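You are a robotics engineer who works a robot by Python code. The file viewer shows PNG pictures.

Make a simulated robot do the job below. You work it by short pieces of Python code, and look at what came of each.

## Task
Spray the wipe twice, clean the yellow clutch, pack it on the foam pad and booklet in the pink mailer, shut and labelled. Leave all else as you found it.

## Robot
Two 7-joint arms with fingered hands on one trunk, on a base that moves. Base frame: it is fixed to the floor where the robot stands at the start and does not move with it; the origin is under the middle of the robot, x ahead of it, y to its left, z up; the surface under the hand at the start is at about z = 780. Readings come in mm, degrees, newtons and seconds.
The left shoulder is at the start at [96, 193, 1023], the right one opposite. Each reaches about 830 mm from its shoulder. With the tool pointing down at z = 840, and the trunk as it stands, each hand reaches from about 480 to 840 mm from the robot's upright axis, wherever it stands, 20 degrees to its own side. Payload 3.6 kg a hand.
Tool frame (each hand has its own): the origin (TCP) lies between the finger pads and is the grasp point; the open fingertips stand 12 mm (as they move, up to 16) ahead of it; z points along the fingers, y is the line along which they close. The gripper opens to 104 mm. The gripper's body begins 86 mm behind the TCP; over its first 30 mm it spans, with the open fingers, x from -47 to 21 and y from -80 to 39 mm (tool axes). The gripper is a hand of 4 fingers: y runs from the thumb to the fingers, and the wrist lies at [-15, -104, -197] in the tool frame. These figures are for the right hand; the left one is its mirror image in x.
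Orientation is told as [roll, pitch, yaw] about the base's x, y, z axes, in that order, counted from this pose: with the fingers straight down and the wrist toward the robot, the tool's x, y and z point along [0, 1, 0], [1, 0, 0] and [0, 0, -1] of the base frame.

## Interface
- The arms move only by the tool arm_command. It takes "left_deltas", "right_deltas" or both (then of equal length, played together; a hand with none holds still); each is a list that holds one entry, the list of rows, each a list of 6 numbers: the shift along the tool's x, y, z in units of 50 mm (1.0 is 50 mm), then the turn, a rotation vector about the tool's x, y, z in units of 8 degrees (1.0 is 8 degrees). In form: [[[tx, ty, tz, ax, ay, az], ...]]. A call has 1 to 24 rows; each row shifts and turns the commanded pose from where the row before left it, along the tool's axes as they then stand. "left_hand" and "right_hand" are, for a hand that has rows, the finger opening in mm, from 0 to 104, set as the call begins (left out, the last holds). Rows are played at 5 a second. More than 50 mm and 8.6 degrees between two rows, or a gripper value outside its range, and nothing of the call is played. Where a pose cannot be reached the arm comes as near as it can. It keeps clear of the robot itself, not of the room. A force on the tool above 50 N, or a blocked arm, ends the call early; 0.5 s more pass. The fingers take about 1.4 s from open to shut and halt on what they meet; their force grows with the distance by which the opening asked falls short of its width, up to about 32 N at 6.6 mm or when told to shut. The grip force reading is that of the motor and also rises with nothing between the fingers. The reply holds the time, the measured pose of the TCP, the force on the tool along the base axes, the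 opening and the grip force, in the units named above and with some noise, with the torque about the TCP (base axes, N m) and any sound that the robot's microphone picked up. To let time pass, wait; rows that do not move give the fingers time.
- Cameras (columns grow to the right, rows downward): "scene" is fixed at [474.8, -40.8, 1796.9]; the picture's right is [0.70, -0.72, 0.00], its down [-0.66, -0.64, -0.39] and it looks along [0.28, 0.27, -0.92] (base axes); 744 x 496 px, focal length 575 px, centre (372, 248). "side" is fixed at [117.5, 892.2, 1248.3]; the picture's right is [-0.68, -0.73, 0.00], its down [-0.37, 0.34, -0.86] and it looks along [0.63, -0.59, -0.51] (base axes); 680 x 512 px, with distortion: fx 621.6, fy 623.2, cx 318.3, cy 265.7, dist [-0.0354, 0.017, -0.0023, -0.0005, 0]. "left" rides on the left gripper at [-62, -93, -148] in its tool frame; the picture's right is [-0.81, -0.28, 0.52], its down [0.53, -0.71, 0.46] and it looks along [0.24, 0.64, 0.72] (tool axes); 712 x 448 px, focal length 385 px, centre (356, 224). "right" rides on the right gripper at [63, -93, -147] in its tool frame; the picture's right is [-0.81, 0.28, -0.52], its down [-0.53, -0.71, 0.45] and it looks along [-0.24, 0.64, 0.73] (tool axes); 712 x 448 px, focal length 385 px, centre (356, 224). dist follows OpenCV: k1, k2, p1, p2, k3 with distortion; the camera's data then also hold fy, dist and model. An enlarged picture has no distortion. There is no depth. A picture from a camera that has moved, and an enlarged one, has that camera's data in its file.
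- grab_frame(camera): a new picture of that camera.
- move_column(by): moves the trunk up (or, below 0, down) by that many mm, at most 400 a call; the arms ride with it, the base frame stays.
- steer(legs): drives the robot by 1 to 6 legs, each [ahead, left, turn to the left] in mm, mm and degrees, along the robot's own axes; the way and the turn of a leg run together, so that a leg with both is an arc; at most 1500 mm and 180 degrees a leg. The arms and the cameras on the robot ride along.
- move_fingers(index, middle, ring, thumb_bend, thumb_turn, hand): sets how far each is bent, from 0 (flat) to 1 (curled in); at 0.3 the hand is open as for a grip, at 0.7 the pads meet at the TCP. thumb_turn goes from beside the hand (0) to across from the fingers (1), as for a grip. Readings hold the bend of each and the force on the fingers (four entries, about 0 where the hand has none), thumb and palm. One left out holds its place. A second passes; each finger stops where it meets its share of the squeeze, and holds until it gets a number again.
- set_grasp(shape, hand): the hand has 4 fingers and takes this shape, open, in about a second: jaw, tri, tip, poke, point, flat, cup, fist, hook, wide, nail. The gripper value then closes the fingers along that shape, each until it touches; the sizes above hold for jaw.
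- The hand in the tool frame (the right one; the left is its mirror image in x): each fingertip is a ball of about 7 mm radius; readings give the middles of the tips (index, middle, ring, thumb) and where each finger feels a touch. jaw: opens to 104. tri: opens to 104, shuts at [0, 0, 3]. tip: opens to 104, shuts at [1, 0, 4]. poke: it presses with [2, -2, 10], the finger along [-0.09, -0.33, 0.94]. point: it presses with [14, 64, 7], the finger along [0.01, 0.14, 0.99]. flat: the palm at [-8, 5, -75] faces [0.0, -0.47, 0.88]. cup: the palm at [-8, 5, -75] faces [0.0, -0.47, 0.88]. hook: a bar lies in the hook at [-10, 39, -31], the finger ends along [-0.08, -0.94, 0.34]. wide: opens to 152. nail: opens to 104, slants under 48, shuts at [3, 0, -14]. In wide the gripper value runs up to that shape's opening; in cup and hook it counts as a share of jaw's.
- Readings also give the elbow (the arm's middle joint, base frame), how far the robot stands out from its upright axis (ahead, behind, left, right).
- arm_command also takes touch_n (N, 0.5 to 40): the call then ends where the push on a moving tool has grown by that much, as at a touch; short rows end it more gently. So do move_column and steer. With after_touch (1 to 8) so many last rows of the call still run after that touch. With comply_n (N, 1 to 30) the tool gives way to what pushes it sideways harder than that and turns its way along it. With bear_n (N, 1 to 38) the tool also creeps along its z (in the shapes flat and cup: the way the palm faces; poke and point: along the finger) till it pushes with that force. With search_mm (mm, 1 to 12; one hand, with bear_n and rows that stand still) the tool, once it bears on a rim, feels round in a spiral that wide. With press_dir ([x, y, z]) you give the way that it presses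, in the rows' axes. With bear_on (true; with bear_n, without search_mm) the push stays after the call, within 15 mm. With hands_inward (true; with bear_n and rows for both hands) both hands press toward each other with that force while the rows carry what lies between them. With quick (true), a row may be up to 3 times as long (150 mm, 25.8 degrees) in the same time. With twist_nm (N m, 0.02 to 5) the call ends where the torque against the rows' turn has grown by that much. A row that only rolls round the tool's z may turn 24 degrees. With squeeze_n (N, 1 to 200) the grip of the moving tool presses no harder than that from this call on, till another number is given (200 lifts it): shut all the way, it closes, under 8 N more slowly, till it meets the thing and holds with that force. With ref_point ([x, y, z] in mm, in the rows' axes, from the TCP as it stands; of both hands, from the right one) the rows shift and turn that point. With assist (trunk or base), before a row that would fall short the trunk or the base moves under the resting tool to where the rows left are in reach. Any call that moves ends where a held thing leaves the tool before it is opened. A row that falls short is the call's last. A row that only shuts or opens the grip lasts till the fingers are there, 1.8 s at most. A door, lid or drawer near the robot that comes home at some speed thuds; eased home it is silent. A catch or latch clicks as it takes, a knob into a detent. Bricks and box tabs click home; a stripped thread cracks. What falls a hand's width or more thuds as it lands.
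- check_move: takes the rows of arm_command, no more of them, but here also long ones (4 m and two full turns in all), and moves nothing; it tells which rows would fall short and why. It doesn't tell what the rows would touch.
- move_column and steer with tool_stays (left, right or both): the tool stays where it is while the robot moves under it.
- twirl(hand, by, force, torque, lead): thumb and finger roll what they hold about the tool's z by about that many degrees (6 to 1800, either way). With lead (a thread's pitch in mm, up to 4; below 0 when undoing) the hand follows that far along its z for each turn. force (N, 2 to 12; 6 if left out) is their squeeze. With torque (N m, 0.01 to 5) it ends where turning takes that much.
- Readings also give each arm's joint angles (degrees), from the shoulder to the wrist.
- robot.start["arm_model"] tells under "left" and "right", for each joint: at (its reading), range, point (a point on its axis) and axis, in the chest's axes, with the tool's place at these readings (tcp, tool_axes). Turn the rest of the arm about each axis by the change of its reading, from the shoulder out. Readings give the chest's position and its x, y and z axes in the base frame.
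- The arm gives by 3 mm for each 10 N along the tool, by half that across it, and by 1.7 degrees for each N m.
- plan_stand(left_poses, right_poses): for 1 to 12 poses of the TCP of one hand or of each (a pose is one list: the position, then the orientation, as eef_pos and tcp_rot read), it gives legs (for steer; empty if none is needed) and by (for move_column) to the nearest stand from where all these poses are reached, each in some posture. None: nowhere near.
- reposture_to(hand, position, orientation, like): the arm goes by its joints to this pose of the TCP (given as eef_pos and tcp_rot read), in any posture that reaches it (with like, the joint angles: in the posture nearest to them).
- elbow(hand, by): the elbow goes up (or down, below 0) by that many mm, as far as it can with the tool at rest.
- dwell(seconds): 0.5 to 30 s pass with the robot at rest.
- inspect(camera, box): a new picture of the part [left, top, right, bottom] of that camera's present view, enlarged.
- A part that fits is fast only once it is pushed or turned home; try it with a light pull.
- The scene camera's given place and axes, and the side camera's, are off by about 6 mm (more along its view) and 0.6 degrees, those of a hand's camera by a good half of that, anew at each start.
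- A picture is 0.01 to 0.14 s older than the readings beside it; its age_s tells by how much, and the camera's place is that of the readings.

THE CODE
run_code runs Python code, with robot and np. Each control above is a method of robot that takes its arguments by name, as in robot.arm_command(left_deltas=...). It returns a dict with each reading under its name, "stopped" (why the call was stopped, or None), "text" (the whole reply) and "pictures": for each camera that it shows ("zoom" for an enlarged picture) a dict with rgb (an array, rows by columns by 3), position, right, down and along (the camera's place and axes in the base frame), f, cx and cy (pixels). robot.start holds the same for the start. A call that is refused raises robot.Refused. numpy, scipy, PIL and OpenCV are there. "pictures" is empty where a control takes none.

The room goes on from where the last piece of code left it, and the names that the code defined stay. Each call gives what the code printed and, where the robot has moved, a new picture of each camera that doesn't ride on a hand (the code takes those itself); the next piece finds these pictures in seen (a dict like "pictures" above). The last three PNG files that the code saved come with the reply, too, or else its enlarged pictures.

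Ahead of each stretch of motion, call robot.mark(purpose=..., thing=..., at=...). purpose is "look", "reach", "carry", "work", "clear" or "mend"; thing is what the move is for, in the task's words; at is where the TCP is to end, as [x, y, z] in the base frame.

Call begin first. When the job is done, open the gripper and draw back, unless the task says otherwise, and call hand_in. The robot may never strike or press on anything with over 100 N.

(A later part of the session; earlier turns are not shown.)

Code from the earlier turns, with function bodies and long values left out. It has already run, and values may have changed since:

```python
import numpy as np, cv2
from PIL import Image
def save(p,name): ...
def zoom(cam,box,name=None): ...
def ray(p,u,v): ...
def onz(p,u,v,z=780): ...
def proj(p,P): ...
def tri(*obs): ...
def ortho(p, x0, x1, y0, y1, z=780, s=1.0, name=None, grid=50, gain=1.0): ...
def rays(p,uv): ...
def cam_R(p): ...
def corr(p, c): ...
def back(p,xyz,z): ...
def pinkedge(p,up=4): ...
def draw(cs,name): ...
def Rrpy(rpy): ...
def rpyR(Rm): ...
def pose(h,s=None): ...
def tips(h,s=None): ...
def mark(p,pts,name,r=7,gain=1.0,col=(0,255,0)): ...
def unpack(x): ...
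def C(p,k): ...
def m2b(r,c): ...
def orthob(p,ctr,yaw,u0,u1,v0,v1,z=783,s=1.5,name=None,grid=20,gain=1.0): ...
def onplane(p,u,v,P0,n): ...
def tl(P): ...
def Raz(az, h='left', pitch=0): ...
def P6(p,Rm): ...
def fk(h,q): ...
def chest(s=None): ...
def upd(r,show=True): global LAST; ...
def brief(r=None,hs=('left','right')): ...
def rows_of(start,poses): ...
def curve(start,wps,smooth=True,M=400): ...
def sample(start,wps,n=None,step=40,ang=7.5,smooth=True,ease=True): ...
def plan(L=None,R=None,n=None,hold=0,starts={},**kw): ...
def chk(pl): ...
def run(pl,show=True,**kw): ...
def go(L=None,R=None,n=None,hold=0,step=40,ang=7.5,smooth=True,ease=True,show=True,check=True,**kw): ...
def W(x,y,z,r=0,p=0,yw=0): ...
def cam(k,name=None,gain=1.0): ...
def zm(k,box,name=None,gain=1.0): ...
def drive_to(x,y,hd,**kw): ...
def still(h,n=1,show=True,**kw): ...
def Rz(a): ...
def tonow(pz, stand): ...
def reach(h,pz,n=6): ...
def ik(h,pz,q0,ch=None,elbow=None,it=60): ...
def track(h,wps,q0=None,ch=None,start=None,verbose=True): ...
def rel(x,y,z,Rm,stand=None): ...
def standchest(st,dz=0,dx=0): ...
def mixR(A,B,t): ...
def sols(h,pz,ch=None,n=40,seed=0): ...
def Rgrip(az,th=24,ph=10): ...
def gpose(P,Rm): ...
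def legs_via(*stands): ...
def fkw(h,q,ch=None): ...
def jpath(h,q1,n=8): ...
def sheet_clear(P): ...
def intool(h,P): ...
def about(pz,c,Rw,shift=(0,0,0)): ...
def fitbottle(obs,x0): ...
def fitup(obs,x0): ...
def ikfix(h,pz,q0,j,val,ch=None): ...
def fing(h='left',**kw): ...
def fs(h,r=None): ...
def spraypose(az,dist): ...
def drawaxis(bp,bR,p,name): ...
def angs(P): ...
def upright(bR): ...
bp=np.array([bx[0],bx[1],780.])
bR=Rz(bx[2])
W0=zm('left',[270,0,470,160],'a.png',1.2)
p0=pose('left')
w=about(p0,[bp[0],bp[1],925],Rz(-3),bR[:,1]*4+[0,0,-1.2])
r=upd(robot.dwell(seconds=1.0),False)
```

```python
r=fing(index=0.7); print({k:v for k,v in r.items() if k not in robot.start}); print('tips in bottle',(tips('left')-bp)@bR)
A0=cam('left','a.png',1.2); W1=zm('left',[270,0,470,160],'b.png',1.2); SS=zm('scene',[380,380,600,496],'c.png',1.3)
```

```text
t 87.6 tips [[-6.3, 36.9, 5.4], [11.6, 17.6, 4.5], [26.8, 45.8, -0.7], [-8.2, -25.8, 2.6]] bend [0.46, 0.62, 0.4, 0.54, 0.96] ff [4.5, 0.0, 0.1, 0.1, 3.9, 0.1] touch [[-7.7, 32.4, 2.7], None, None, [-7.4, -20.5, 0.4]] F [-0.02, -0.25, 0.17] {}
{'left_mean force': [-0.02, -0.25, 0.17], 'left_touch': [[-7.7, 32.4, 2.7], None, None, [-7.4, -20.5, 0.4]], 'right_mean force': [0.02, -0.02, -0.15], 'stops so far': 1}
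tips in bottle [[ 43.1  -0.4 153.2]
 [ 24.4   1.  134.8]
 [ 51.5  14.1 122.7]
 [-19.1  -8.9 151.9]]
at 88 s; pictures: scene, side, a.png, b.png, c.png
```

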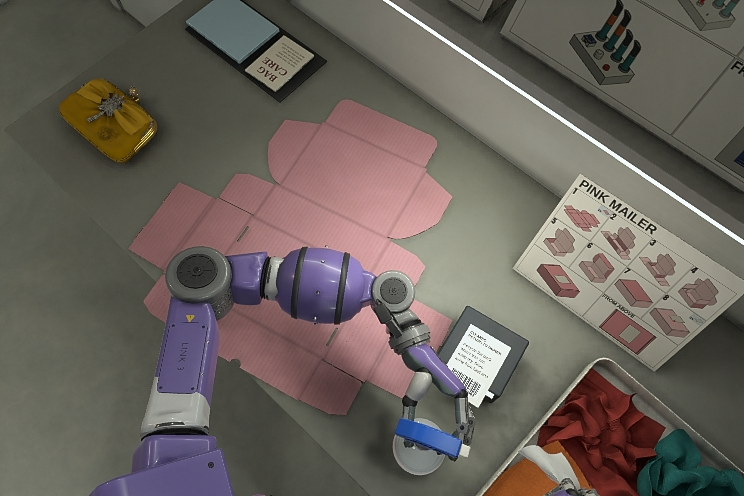

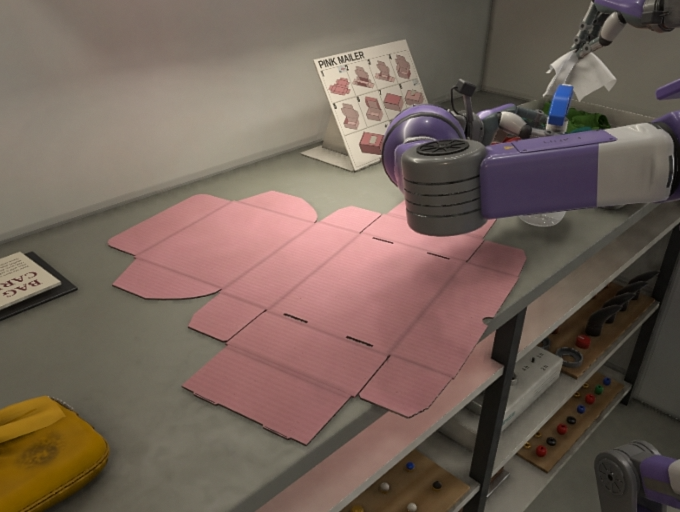

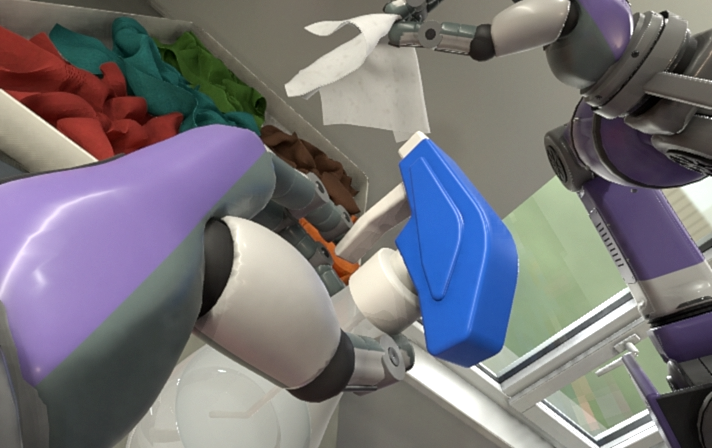

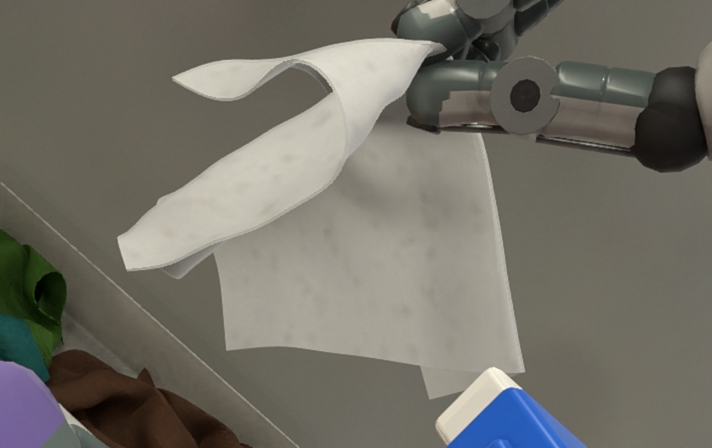

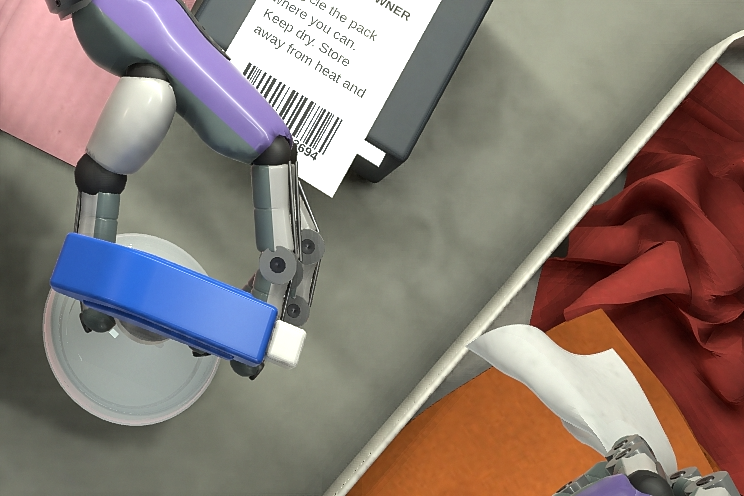

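```python
r=fing(index=0.7,thumb_bend=0.635); print({k:v for k,v in r.items() if k not in robot.start}); print('tips in bottle',(tips('left')-bp)@bR)
A0=cam('left','a.png',1.2); W1=zm('left',[270,0,470,160],'b.png',1.2); SS=zm('scene',[380,380,600,496],'c.png',1.3)
```

```text
t 88.5 tips [[-5.6, 34.1, 4.7], [11.6, 17.6, 4.5], [26.8, 45.8, -0.7], [-6.9, -23.9, 4.9]] bend [0.48, 0.62, 0.4, 0.61, 0.97] ff [6.4, 0.0, 0.1, 0.0, 5.6, 0.0] touch [[-7.4, 30.0, 5.2], None, None, [-5.2, -19.4, 0.9]] F [0.08, 0.31, 0.12] {'heard': 'click'}
{'left_mean force': [0.08, 0.31, 0.12], 'left_touch': [[-7.4, 30.0, 5.2], None, None, [-5.2, -19.4, 0.9]], 'right_mean force': [0.06, -0.12, 0.13], 'heard': 'click', 'stops so far': 1}
tips in bottle [[ 40.1  -0.1 152.6]
 [ 24.1   0.9 134.9]
 [ 51.2  14.1 122.7]
 [-17.  -10.6 150.4]]
at 89 s; pictures: scene, side, a.png, b.png, c.png
```

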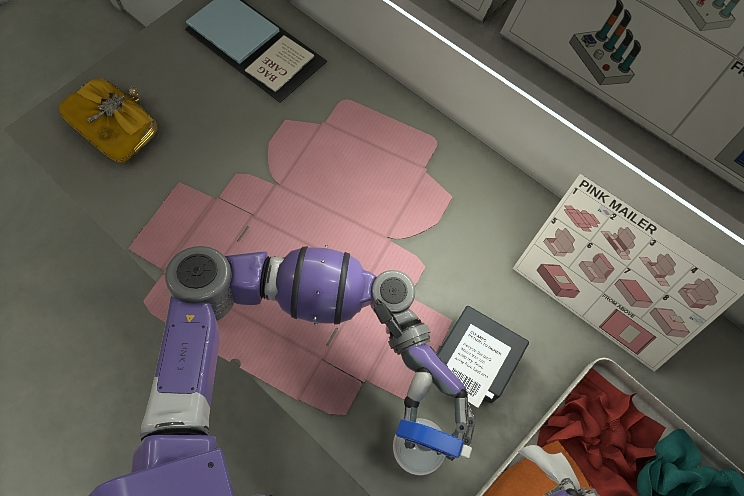

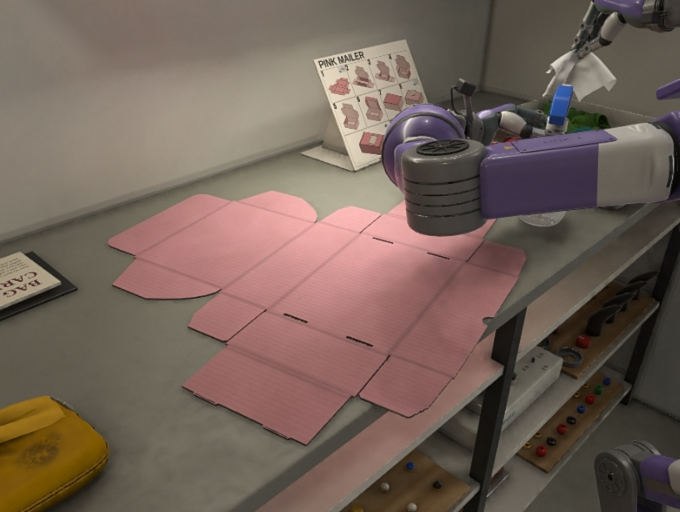

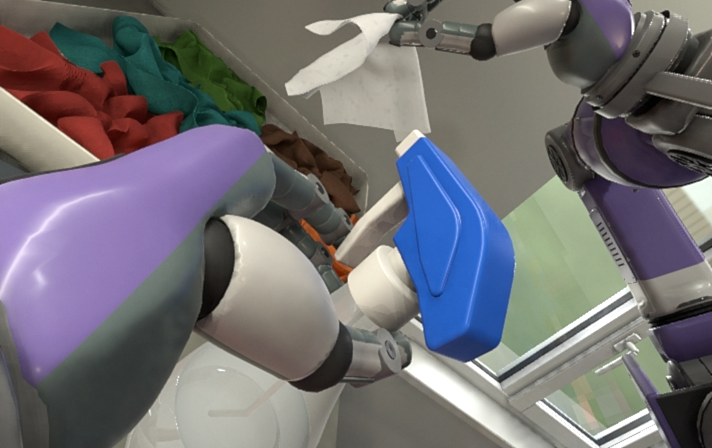

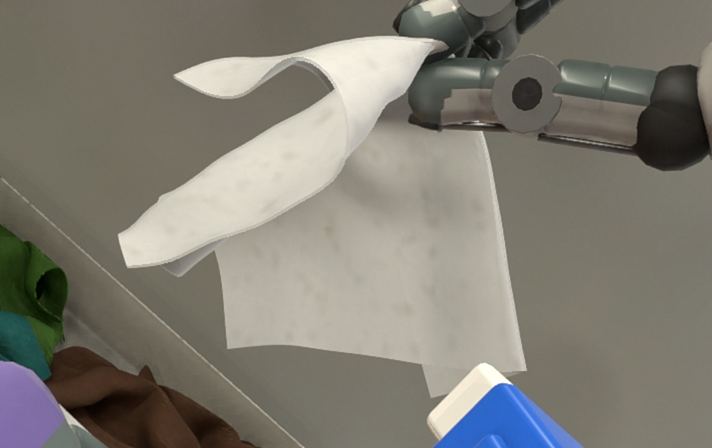

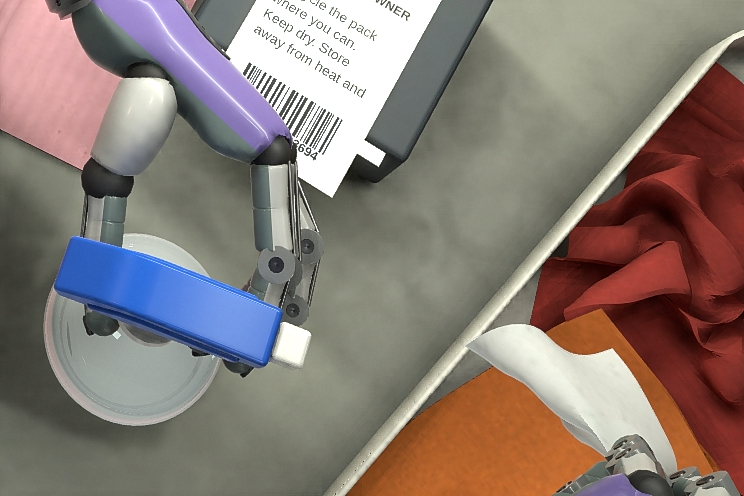

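```python
def patch(p,box): a=np.asarray(p['rgb']).astype(float)[box[1]:box[3],box[0]:box[2]]; return a.reshape(-1,3).mean(0)
for nm,p in[('before',W0),('after',W1)]: print(nm,patch(p,(260,240,460,330)),patch(p,(180,200,260,225)),'wall',patch(p,(570,220,690,330)))
a=np.asarray(W0['rgb']).astype(float); b_=np.asarray(W1['rgb']).astype(float)
Image.fromarray(np.clip(128+(cv2.GaussianBlur(b_,(0,0),2)-cv2.GaussianBlur(a,(0,0),2))*6,0,255).astype(np.uint8)).save('a.png')
zm('side',[530,30,640,140],'b.png',1.4); cam('right','c.png',1.3)
print(r['text'][-400:])
```

```text
before [140.4 136.9 126.9] [170.2 166.8 155.1] wall [96.2 93.6 84. ]
after [150.6 146.8 136.2] [181.9 178.3 165.9] wall [103.2 100.4  90.2]
]]
right_joint angles: [142.8, 24.1, -83.5, 121.7, -142.8, 90.7, -88.7]
right_elbow: [337.6, -433.0, 1109.9]
trunk travel left (down, up): [-250.0, 286.0]
robot x, y, heading: [118.1, -9.9, -25.1]
stands out: [581.0, 292.0, 554.0, 352.0]
chest position: [190.6, -41.3, 1035.7]
chest axes: [[0.7251, -0.3412, -0.5981], [0.4257, 0.9048, -0.0001], [0.5412, -0.2546, 0.8014]]
heard: click
stops so far: 1
at 89 s; pictures: a.png, b.png, c.png
```

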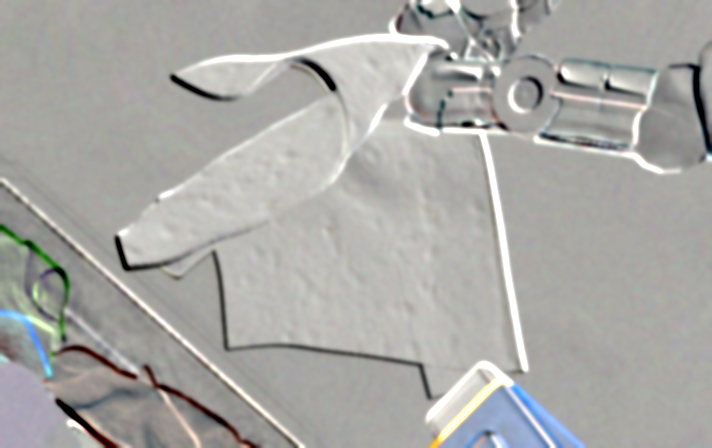

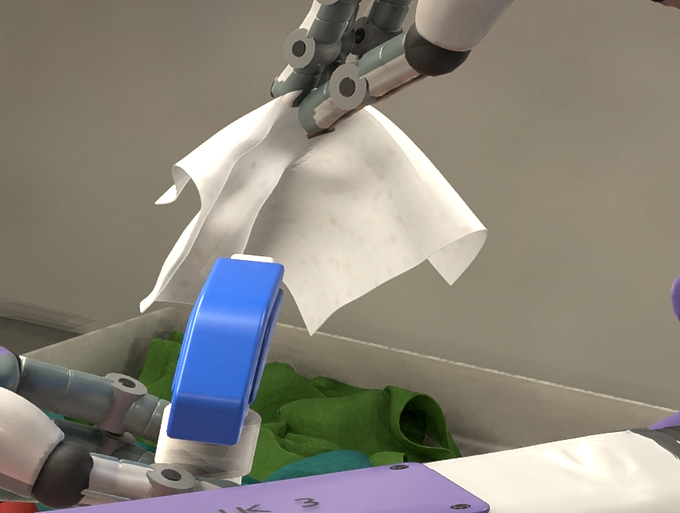

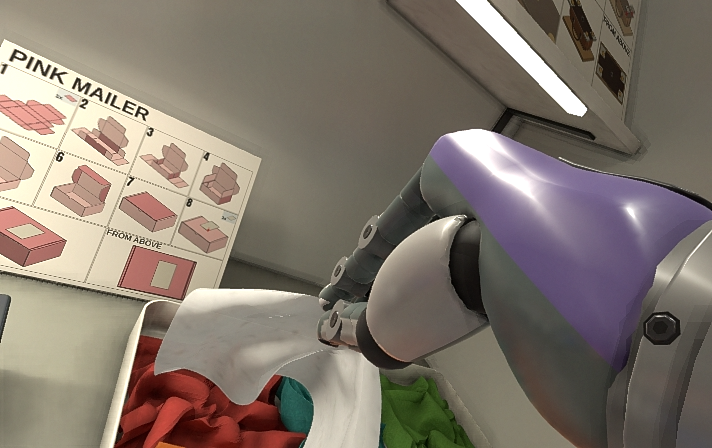

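```python
r=fing(index=0.7,thumb_bend=0.66); A0=cam('left','a.png',1.2); print({k:v for k,v in r.items() if k not in robot.start}); print('tips in bottle',(tips('left')-bp)@bR)
W1=zm('left',[270,0,470,160],'b.png',1.2); zm('left',[300,150,460,330],'c.png',1.2)
print(patch(W1,(260,240,460,330))/patch(W1,(570,220,690,330))*100)
```

```text
t 89.4 tips [[-5.6, 29.9, 6.2], [11.6, 17.6, 4.5], [26.8, 45.8, -0.7], [-8.3, -21.5, 5.3]] bend [0.51, 0.61, 0.4, 0.65, 0.97] ff [7.9, 1.5, 0.0, 0.1, 8.6, 0.0] touch [[-8.1, 26.2, 5.5], [11.1, 12.0, 2.5], None, [-6.0, -16.9, 0.9]] F [-0.31, 0.35, 0.09] {}
{'left_mean force': [-0.31, 0.35, 0.09], 'left_touch': [[-8.1, 26.2, 5.5], [11.1, 12.0, 2.5], None, [-6.0, -16.9, 0.9]], 'right_mean force': [0.23, 0.04, -0.03], 'stops so far': 1}
tips in bottle [[ 36.2  -2.3 151.8]
 [ 24.1   0.9 134.7]
 [ 51.2  14.1 122.5]
 [-14.6 -10.8 151.7]]
[148.7 148.9 154.8]
at 89 s; pictures: scene, side, a.png, b.png, c.png
```

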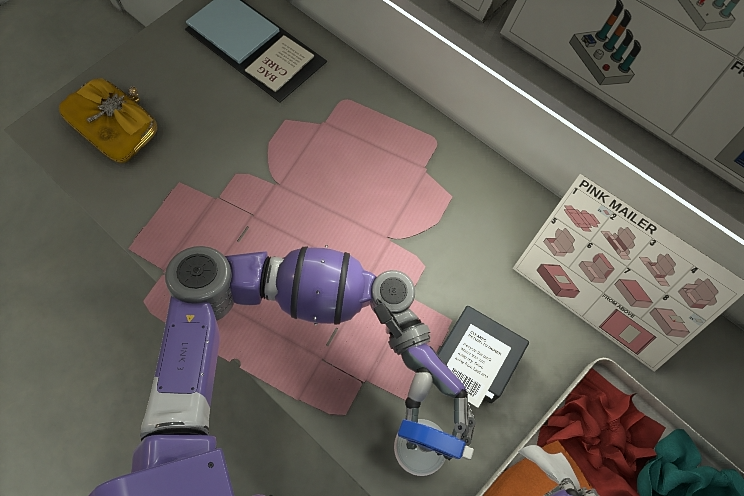

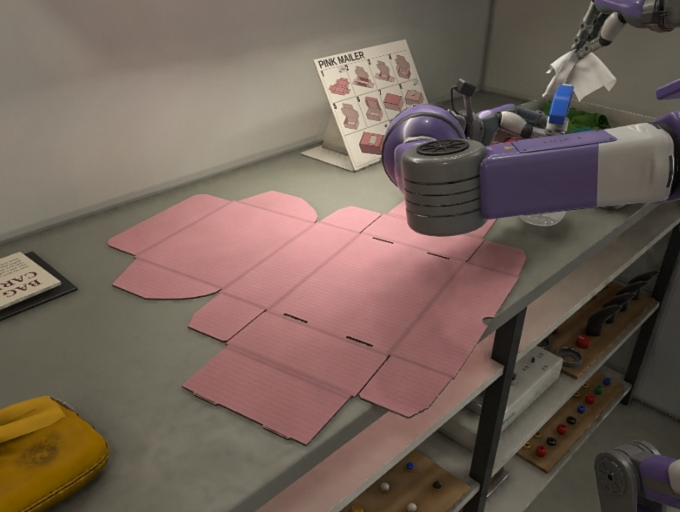

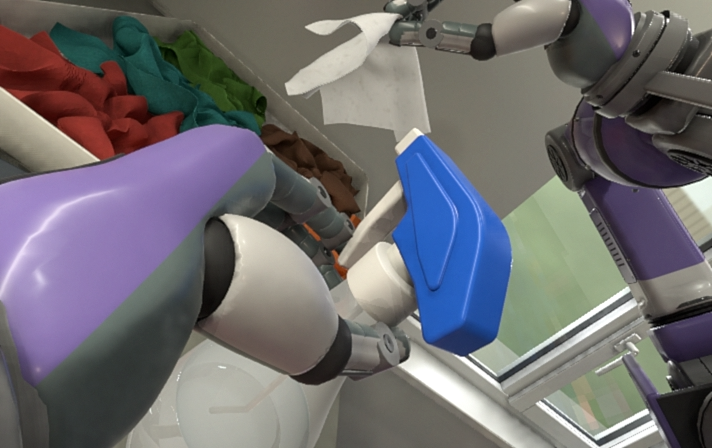

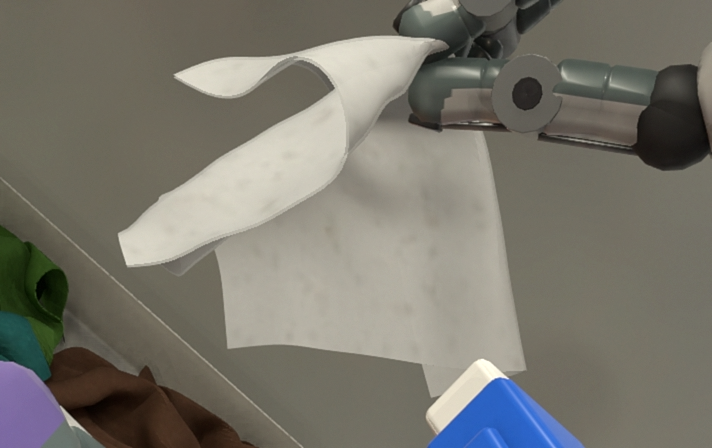

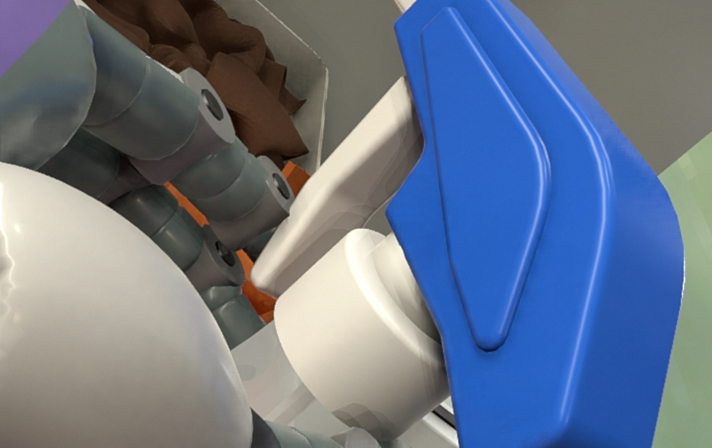

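```python
r=fing(index=0.3,middle=0.645)
zm('left',[300,150,460,330],'c.png',1.2)
r=upd(robot.dwell(seconds=0.5),False); fs('left')
SS=zm('scene',[380,380,600,496],'b.png',1.3); A0=cam('left','a.png',1.2)
```

```text
t 90.4 tips [[-5.0, 45.0, 5.5], [11.1, 15.2, 4.9], [26.8, 45.8, -0.7], [-7.7, -22.6, 5.3]] bend [0.38, 0.64, 0.4, 0.63, 0.96] ff [5.0, 7.5, 0.1, 0.0, 9.6, 0.0] touch [[-7.1, 38.0, -5.1], [11.2, 10.3, 2.6], None, [-7.5, -19.0, 1.6]] F [0.38, -0.28, 0.13] {}
t 90.9 tips [[-5.9, 44.6, 7.0], [10.0, 14.3, 3.9], [26.8, 45.8, -0.7], [-9.0, -23.0, 5.1]] bend [0.38, 0.64, 0.4, 0.63, 0.96] ff [5.1, 7.6, 0.1, 0.0, 9.6, 0.0] touch [[-8.1, 38.2, -5.3], [11.1, 10.1, 3.7], None, [-6.5, -18.6, 1.8]] F [-0.13, -0.33, -0.18] {}
at 91 s; pictures: scene, side, c.png, b.png, a.png
```

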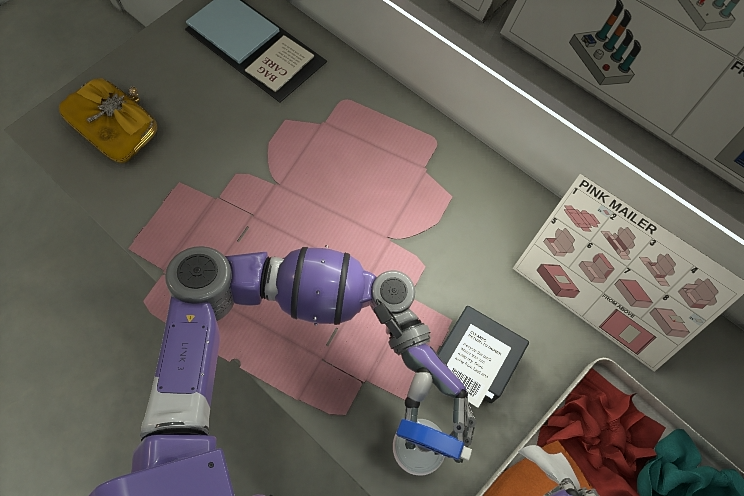

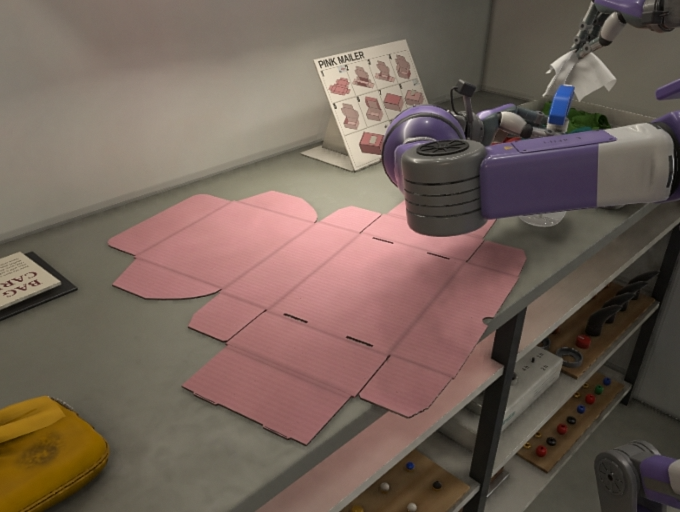

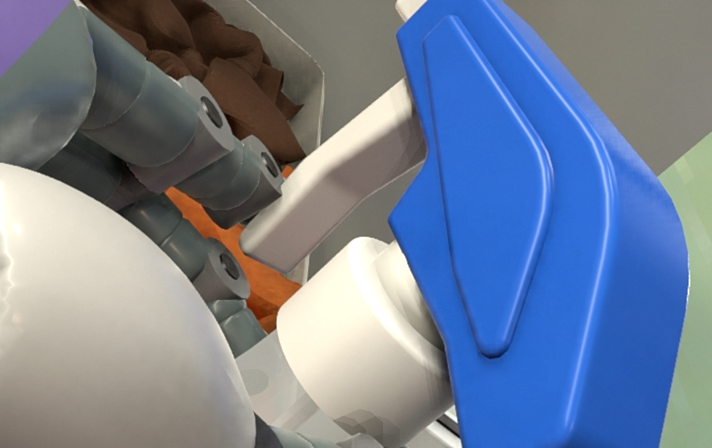

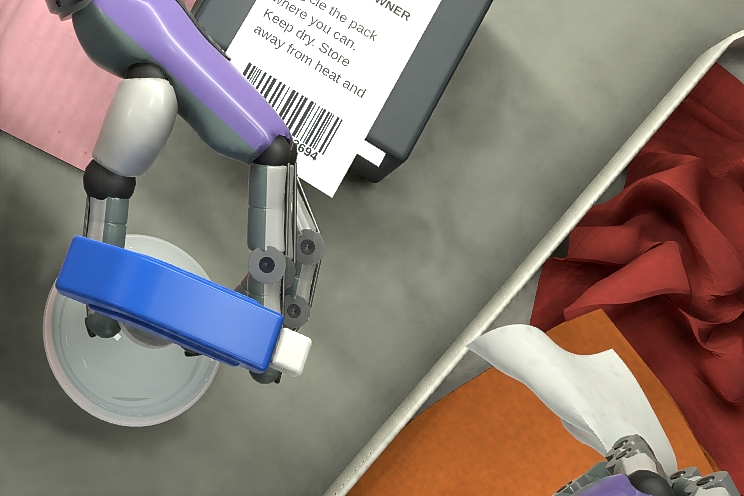

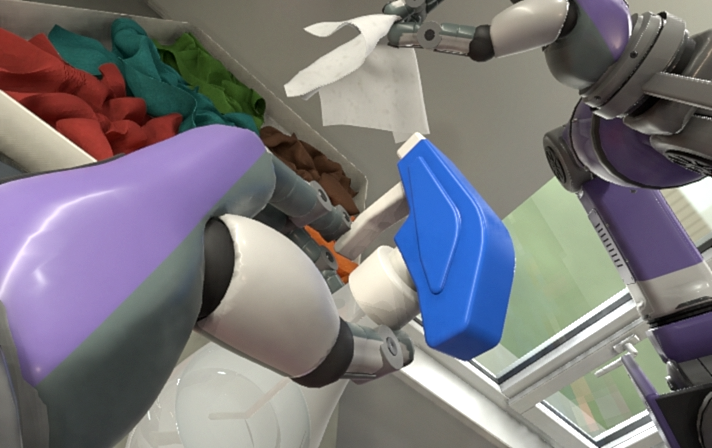

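```python
r=fing(index=0.22)
zm('left',[300,150,460,330],'c.png',1.2); SS=zm('scene',[380,400,500,490],'b.png',1.3)
```

```text
t 92.4 tips [[-7.7, 68.4, -1.2], [11.8, 18.2, 3.7], [26.8, 45.8, -0.7], [-8.1, -18.8, 4.3]] bend [0.23, 0.61, 0.4, 0.65, 0.97] ff [0.1, 6.8, 0.0, 0.1, 6.8, 0.1] touch [None, [13.1, 14.3, 3.2], None, [-6.4, -13.9, 1.8]] F [-0.29, -0.09, 1.08] {}
at 92 s; pictures: scene, side, c.png, b.png
```

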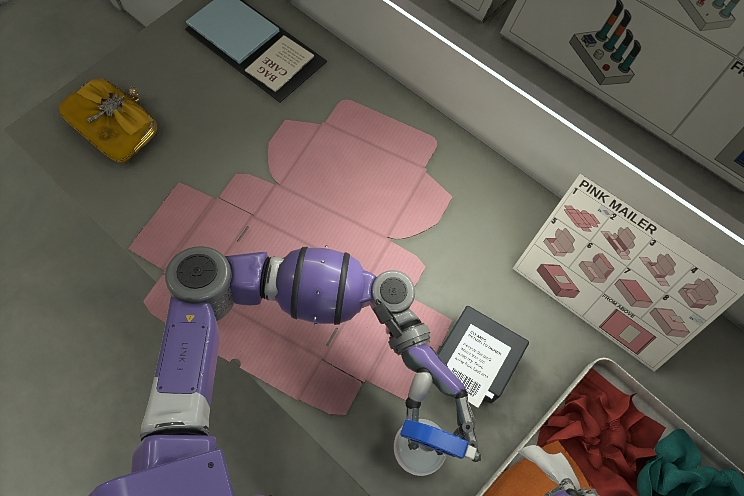

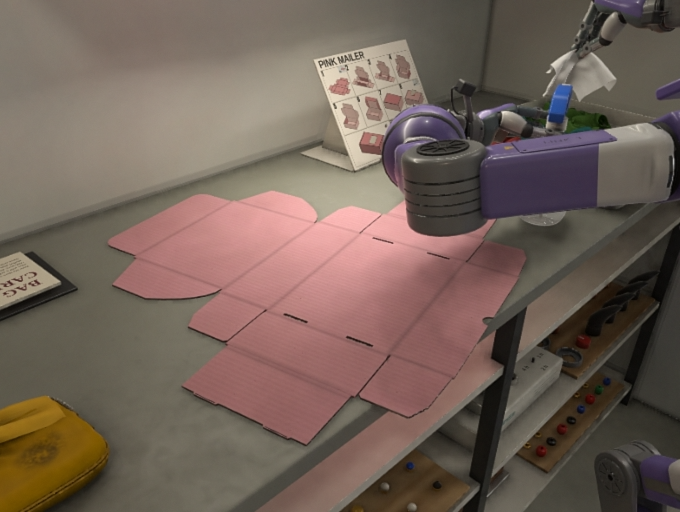

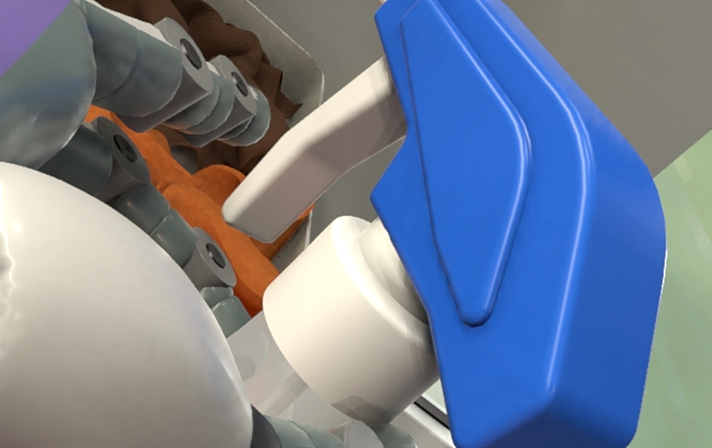

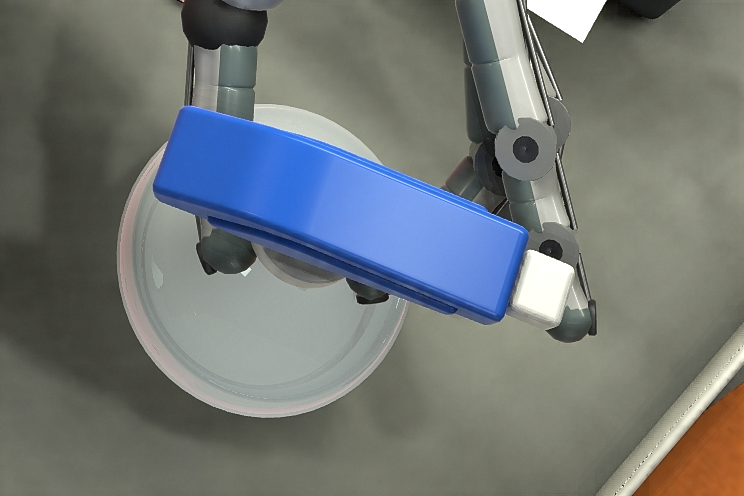

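```python
r=fing(index=0.7,thumb_bend=0.67); A0=cam('left','a.png',1.2); print({k:v for k,v in r.items() if k not in robot.start})
W1=zm('left',[270,0,470,160],'b.png',1.2); zm('left',[300,150,460,330],'c.png',1.2)
print(patch(W1,(260,240,460,330))/patch(W1,(570,220,690,330))*100)
```

```text
t 93.6 tips [[-10.4, 35.2, 6.2], [12.4, 22.2, 4.4], [26.8, 45.8, -0.7], [-7.1, -15.1, 3.4]] bend [0.46, 0.58, 0.4, 0.68, 0.98] ff [15.5, 10.8, 0.0, 0.0, 21.6, 0.0] touch [[-13.6, 35.3, -6.2], [12.8, 17.9, 4.2], None, [-5.5, -11.0, 2.1]] F [-1.08, 0.67, 2.6] {'heard': 'click'}
{'left_mean force': [-1.08, 0.67, 2.6], 'left_touch': [[-13.6, 35.3, -6.2], [12.8, 17.9, 4.2], None, [-5.5, -11.0, 2.1]], 'right_mean force': [-0.26, 0.33, 0.05], 'heard': 'click', 'stops so far': 1}
[145.9 146.2 151.2]
at 94 s; pictures: scene, side, a.png, b.png, c.png
```

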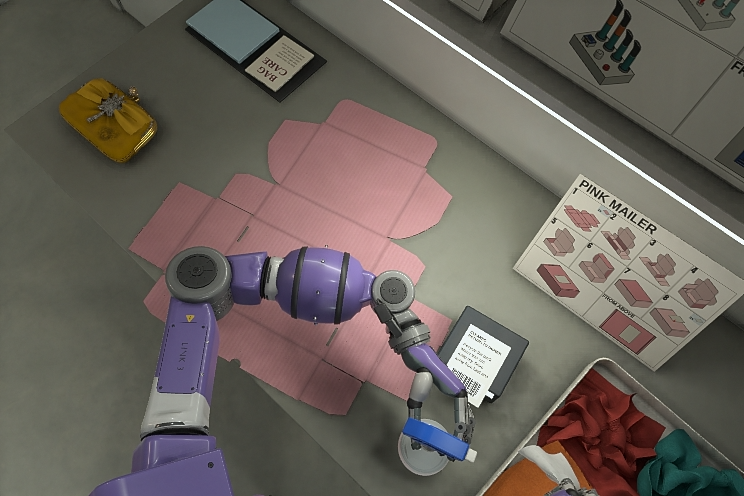

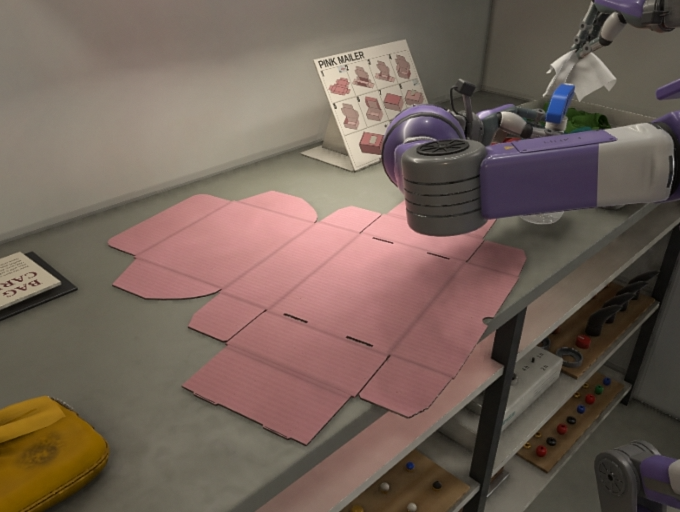

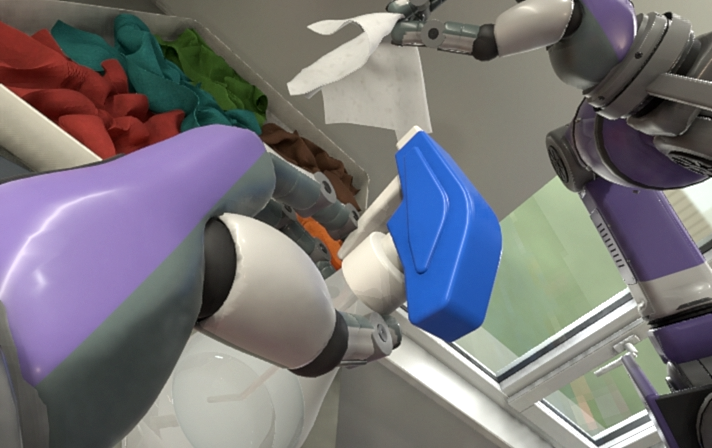

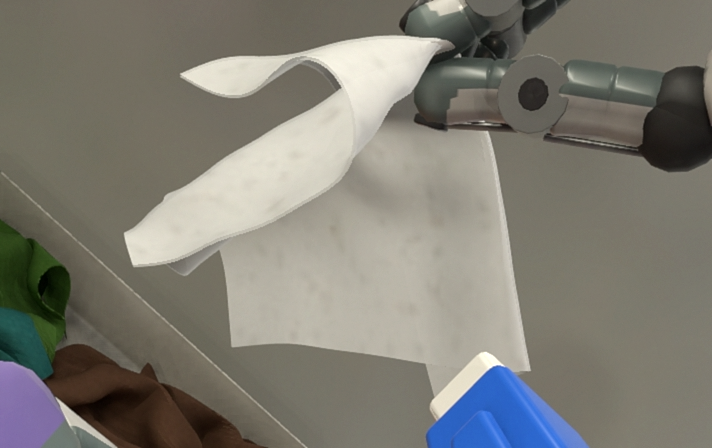

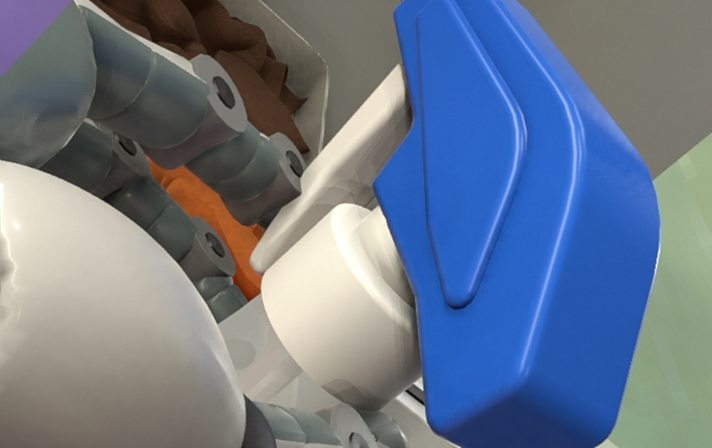

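```python
fing(index=0.2)
robot.mark(purpose='carry',thing='spray bottle',at=[1010,-540,930])
fing(thumb_turn=1.0,thumb_bend=0.635,middle=0.68,ring=0.64)
A0z=zm('left',[290,110,590,410],'a.png',1.3); SS=zm('scene',[380,400,500,490],'b.png',1.3)
```

```text
t 94.5 tips [[-15.4, 69.6, -1.9], [11.8, 20.7, 3.5], [26.8, 45.8, -0.7], [-5.6, -16.0, 3.0]] bend [0.22, 0.6, 0.4, 0.52, 0.98] ff [0.0, 9.3, 0.0, 0.0, 9.9, 0.0] touch [None, [13.5, 16.5, 3.2], None, [-5.0, -12.2, -0.3]] F [0.39, -0.36, 2.02] {}
t 95.8 tips [[-14.8, 66.5, -1.4], [11.0, 8.1, 5.6], [27.5, 13.4, -0.3], [-4.9, -16.2, 1.6]] bend [0.24, 0.67, 0.66, 0.6, 0.99] ff [0.0, 0.0, 1.6, 0.0, 2.3, 0.0] touch [None, None, [28.8, 9.1, -2.7], [-2.5, -19.8, -20.2]] F [-0.8, 0.12, 1.29] {}
at 96 s; pictures: scene, side, a.png, b.png
```

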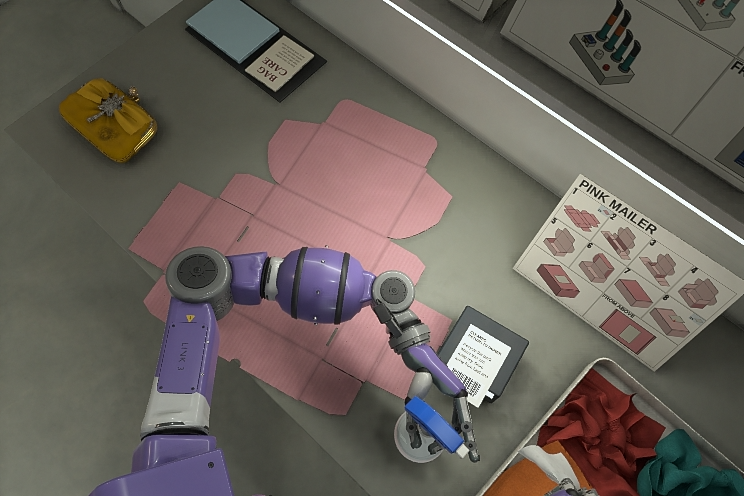

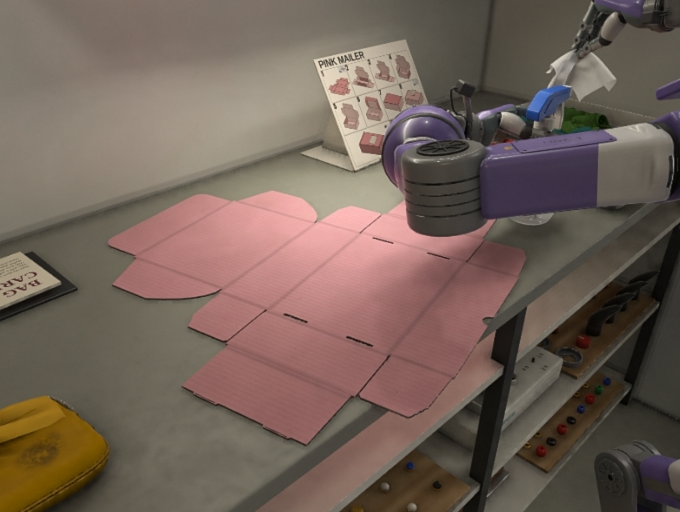

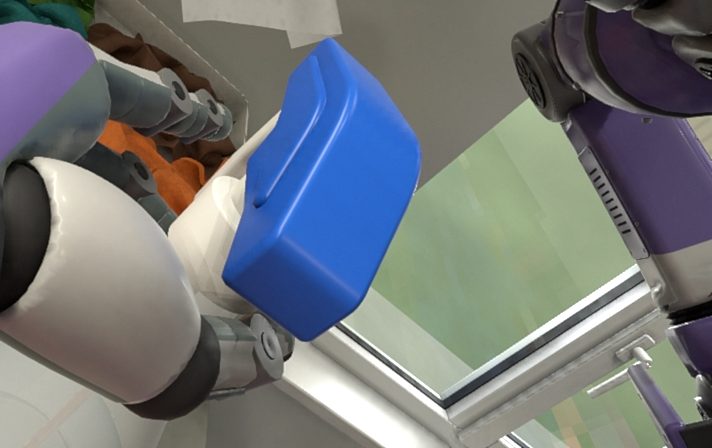

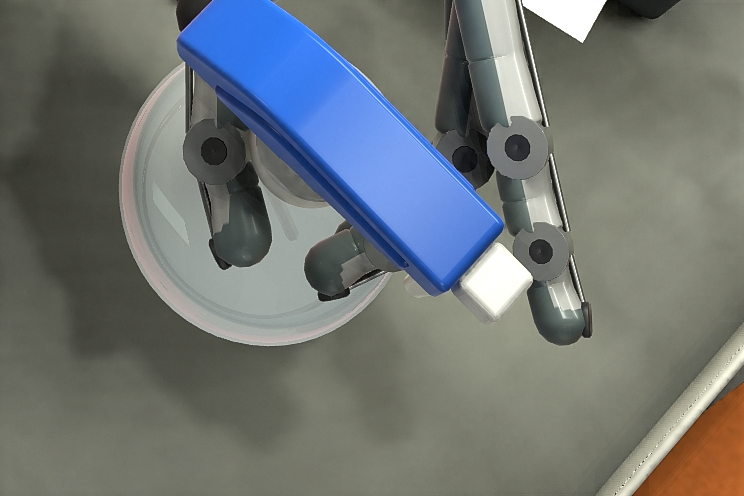

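```python
robot.mark(purpose='mend',thing='spray bottle',at=[600,-15,933])
fing(thumb_bend=0.42,middle=0.42,ring=0.42)
A0z=zm('left',[270,110,570,410],'a.png',1.3); SS=zm('scene',[375,385,495,475],'b.png',1.3)
```

```text
t 97.1 tips [[-9.1, 72.7, -4.1], [10.9, 43.1, 4.0], [26.7, 44.1, -0.3], [0.3, -45.7, 3.6]] bend [0.2, 0.42, 0.42, 0.43, 0.99] ff [0.0, 0.1, 0.0, 0.0, 0.0, 0.1] touch None F [-0.39, 0.07, 0.31] {}
at 97 s; pictures: scene, side, a.png, b.png
```

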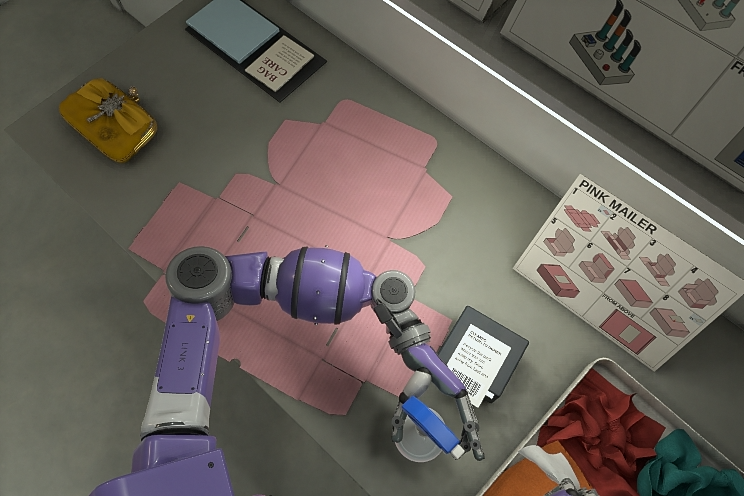

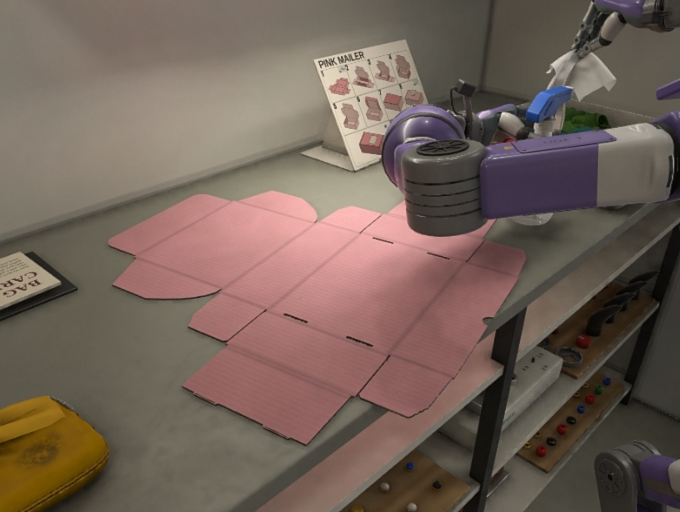

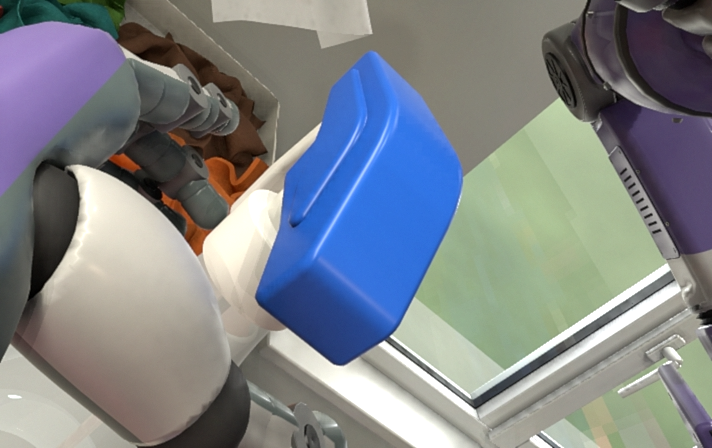

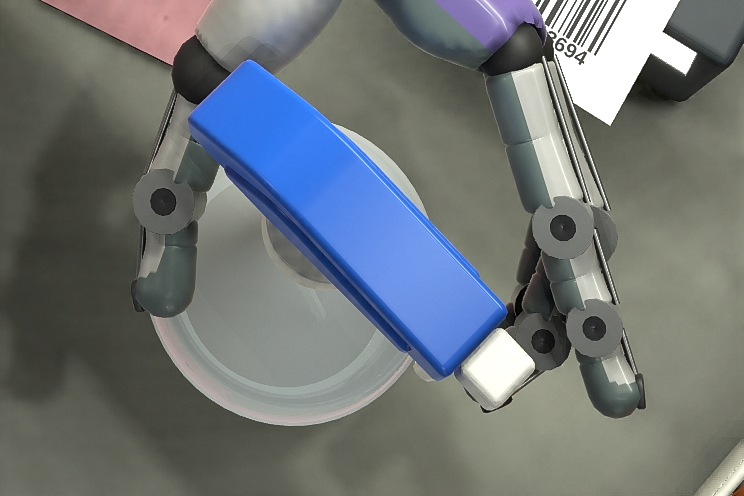

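```python
print('tip pred',proj(SS,tips('left')[[0,3]]),'obs (612,392) (167,292)')
bx=fitup([(A0z,'RLL',(258,297)),(A0z,'RLR',(339,364)),(A0z,'FTL',(373,53)),(A0z,'NECK',(238,290)),(SS,'FTL',(502,313)),(SS,'FTR',(447,373)),(SS,'BODY',(292,272))],[590,-28,-95])
bp=np.array([bx[0],bx[1],780.]); print(intool('left',bp+[0,0,145]))
GP=np.array([0,-1,3.]); Rg=Rgrip(bx[2]-61,22,5); grip=gpose(bp+[0,0,151.5],Rg); print(grip[0],rpyR(Rg))
chk(plan(L=[grip],n=4)); q,_=track('left',[grip])
HOME=np.array([1012,-540,780.]); STAND=(228,-195,-33.5)
for az in(10,16,22):
    hp=gpose(HOME+[0,0,151.5],Rgrip(az-61,22,5)); qq,pts=ikfix('left',hp,[118,20,-85,55,8,-55,148],6,145,ch=standchest(STAND)); print(az,qq,pts[3],pts[5])
```

```text
tip pred [[622.6 387. ]
 [167.5 287.5]] obs (612,392) (167,292)
xy,az [589.6 -28.  -94.4] res [-0.6 -0.   0.3  0.6  2.1 -2.   2.6 -1.5  1.3 -0.1 -0.7  0.2 -0.4 -1.6]
[  3.8 -10.6 -21.3]
[592.5 -27.8 932.7] [-67.9  -4.6 -67.3]
4 rows: every row is in reach
left fingertips at the last pose, as now bent (base frame): [[620.0, -94.0, 949.0], [610.0, -68.0, 925.0], [619.0, -66.0, 912.0], [572.0, 13.0, 929.0]]
left q [ 99.4  72.6 -63.4  97.6 156.2 -70.  -10.5] err 0.0 0.0 elbow [511.  341.2 981.2] wrist [724.3 145.5 984.3]
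10 [110.8  19.1 -66.5  63.8  -0.9 -64.6 145. ] [ 702.8 -186.4  949.9] [ 810.4 -452.9  984.3]
16 [109.4  14.  -61.9  59.7  -6.9 -69.9 145. ] [ 691.6 -210.2  943.1] [ 802.4 -474.4  984.3]
22 [108.5   8.2 -56.5  53.9 -14.1 -73.7 145. ] [ 677.  -237.   939.4] [ 796.7 -496.7  984.3]
at 97 s; pictures: scene, side
```

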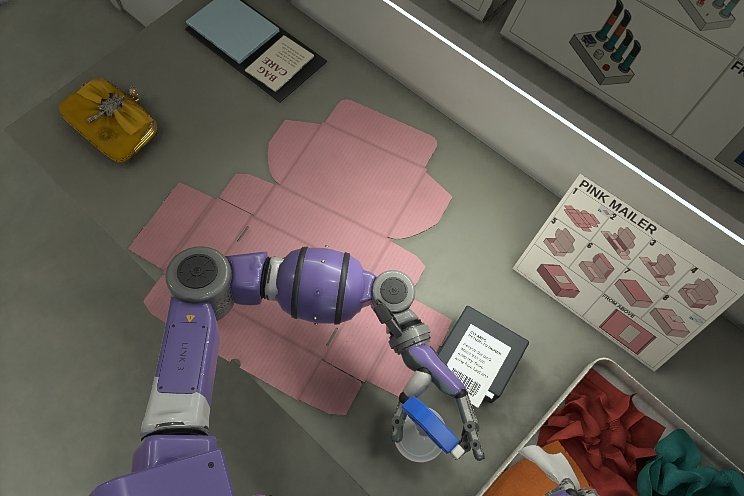

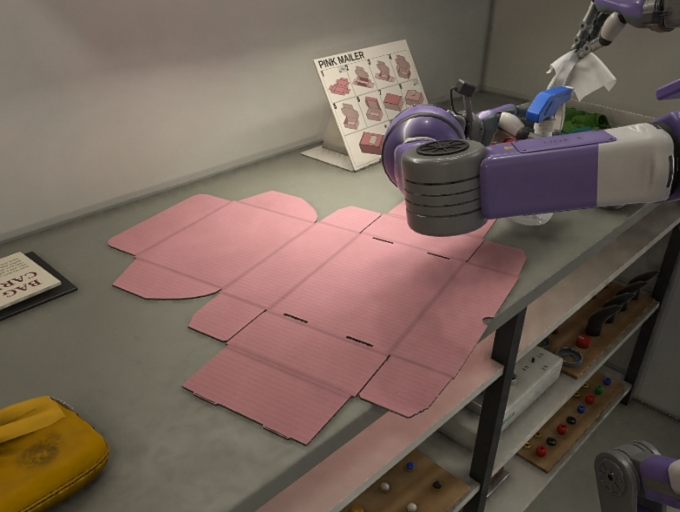

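```python
GP=np.array([0,-1,4.]); grip=gpose(bp+[0,0,151.5],Rg); p0=pose('left')
go(L=[(p0[0]-p0[1][:,2]*16,p0[1]),grip],n=4,hold=1,show=False)
still('left',2,left_hand=56,show=False); fs('left'); print('tips in bottle',(tips('left')-bp)@Rz(bx[2]))
A0z=zm('left',[290,110,590,410],'a.png',1.3); SS=zm('scene',[375,385,495,475],'b.png',1.3)
```

```text
t 99.8 tips [[-6.4, 34.6, 3.3], [10.8, 35.1, 3.8], [27.6, 35.9, -0.7], [-0.5, -35.0, 3.4]] bend [0.49, 0.48, 0.48, 0.49, 1.0] ff [0.1, 0.1, 0.1, 0.0, 0.1, 0.0] touch None F [0.17, 0.06, -0.24] {}
tips in bottle [[ 32.2  14.9 160.2]
 [ 31.1  20.9 144.1]
 [ 28.   31.1 130.3]
 [-30.1 -14.7 149.5]]
at 100 s; pictures: scene, side, a.png, b.png
```

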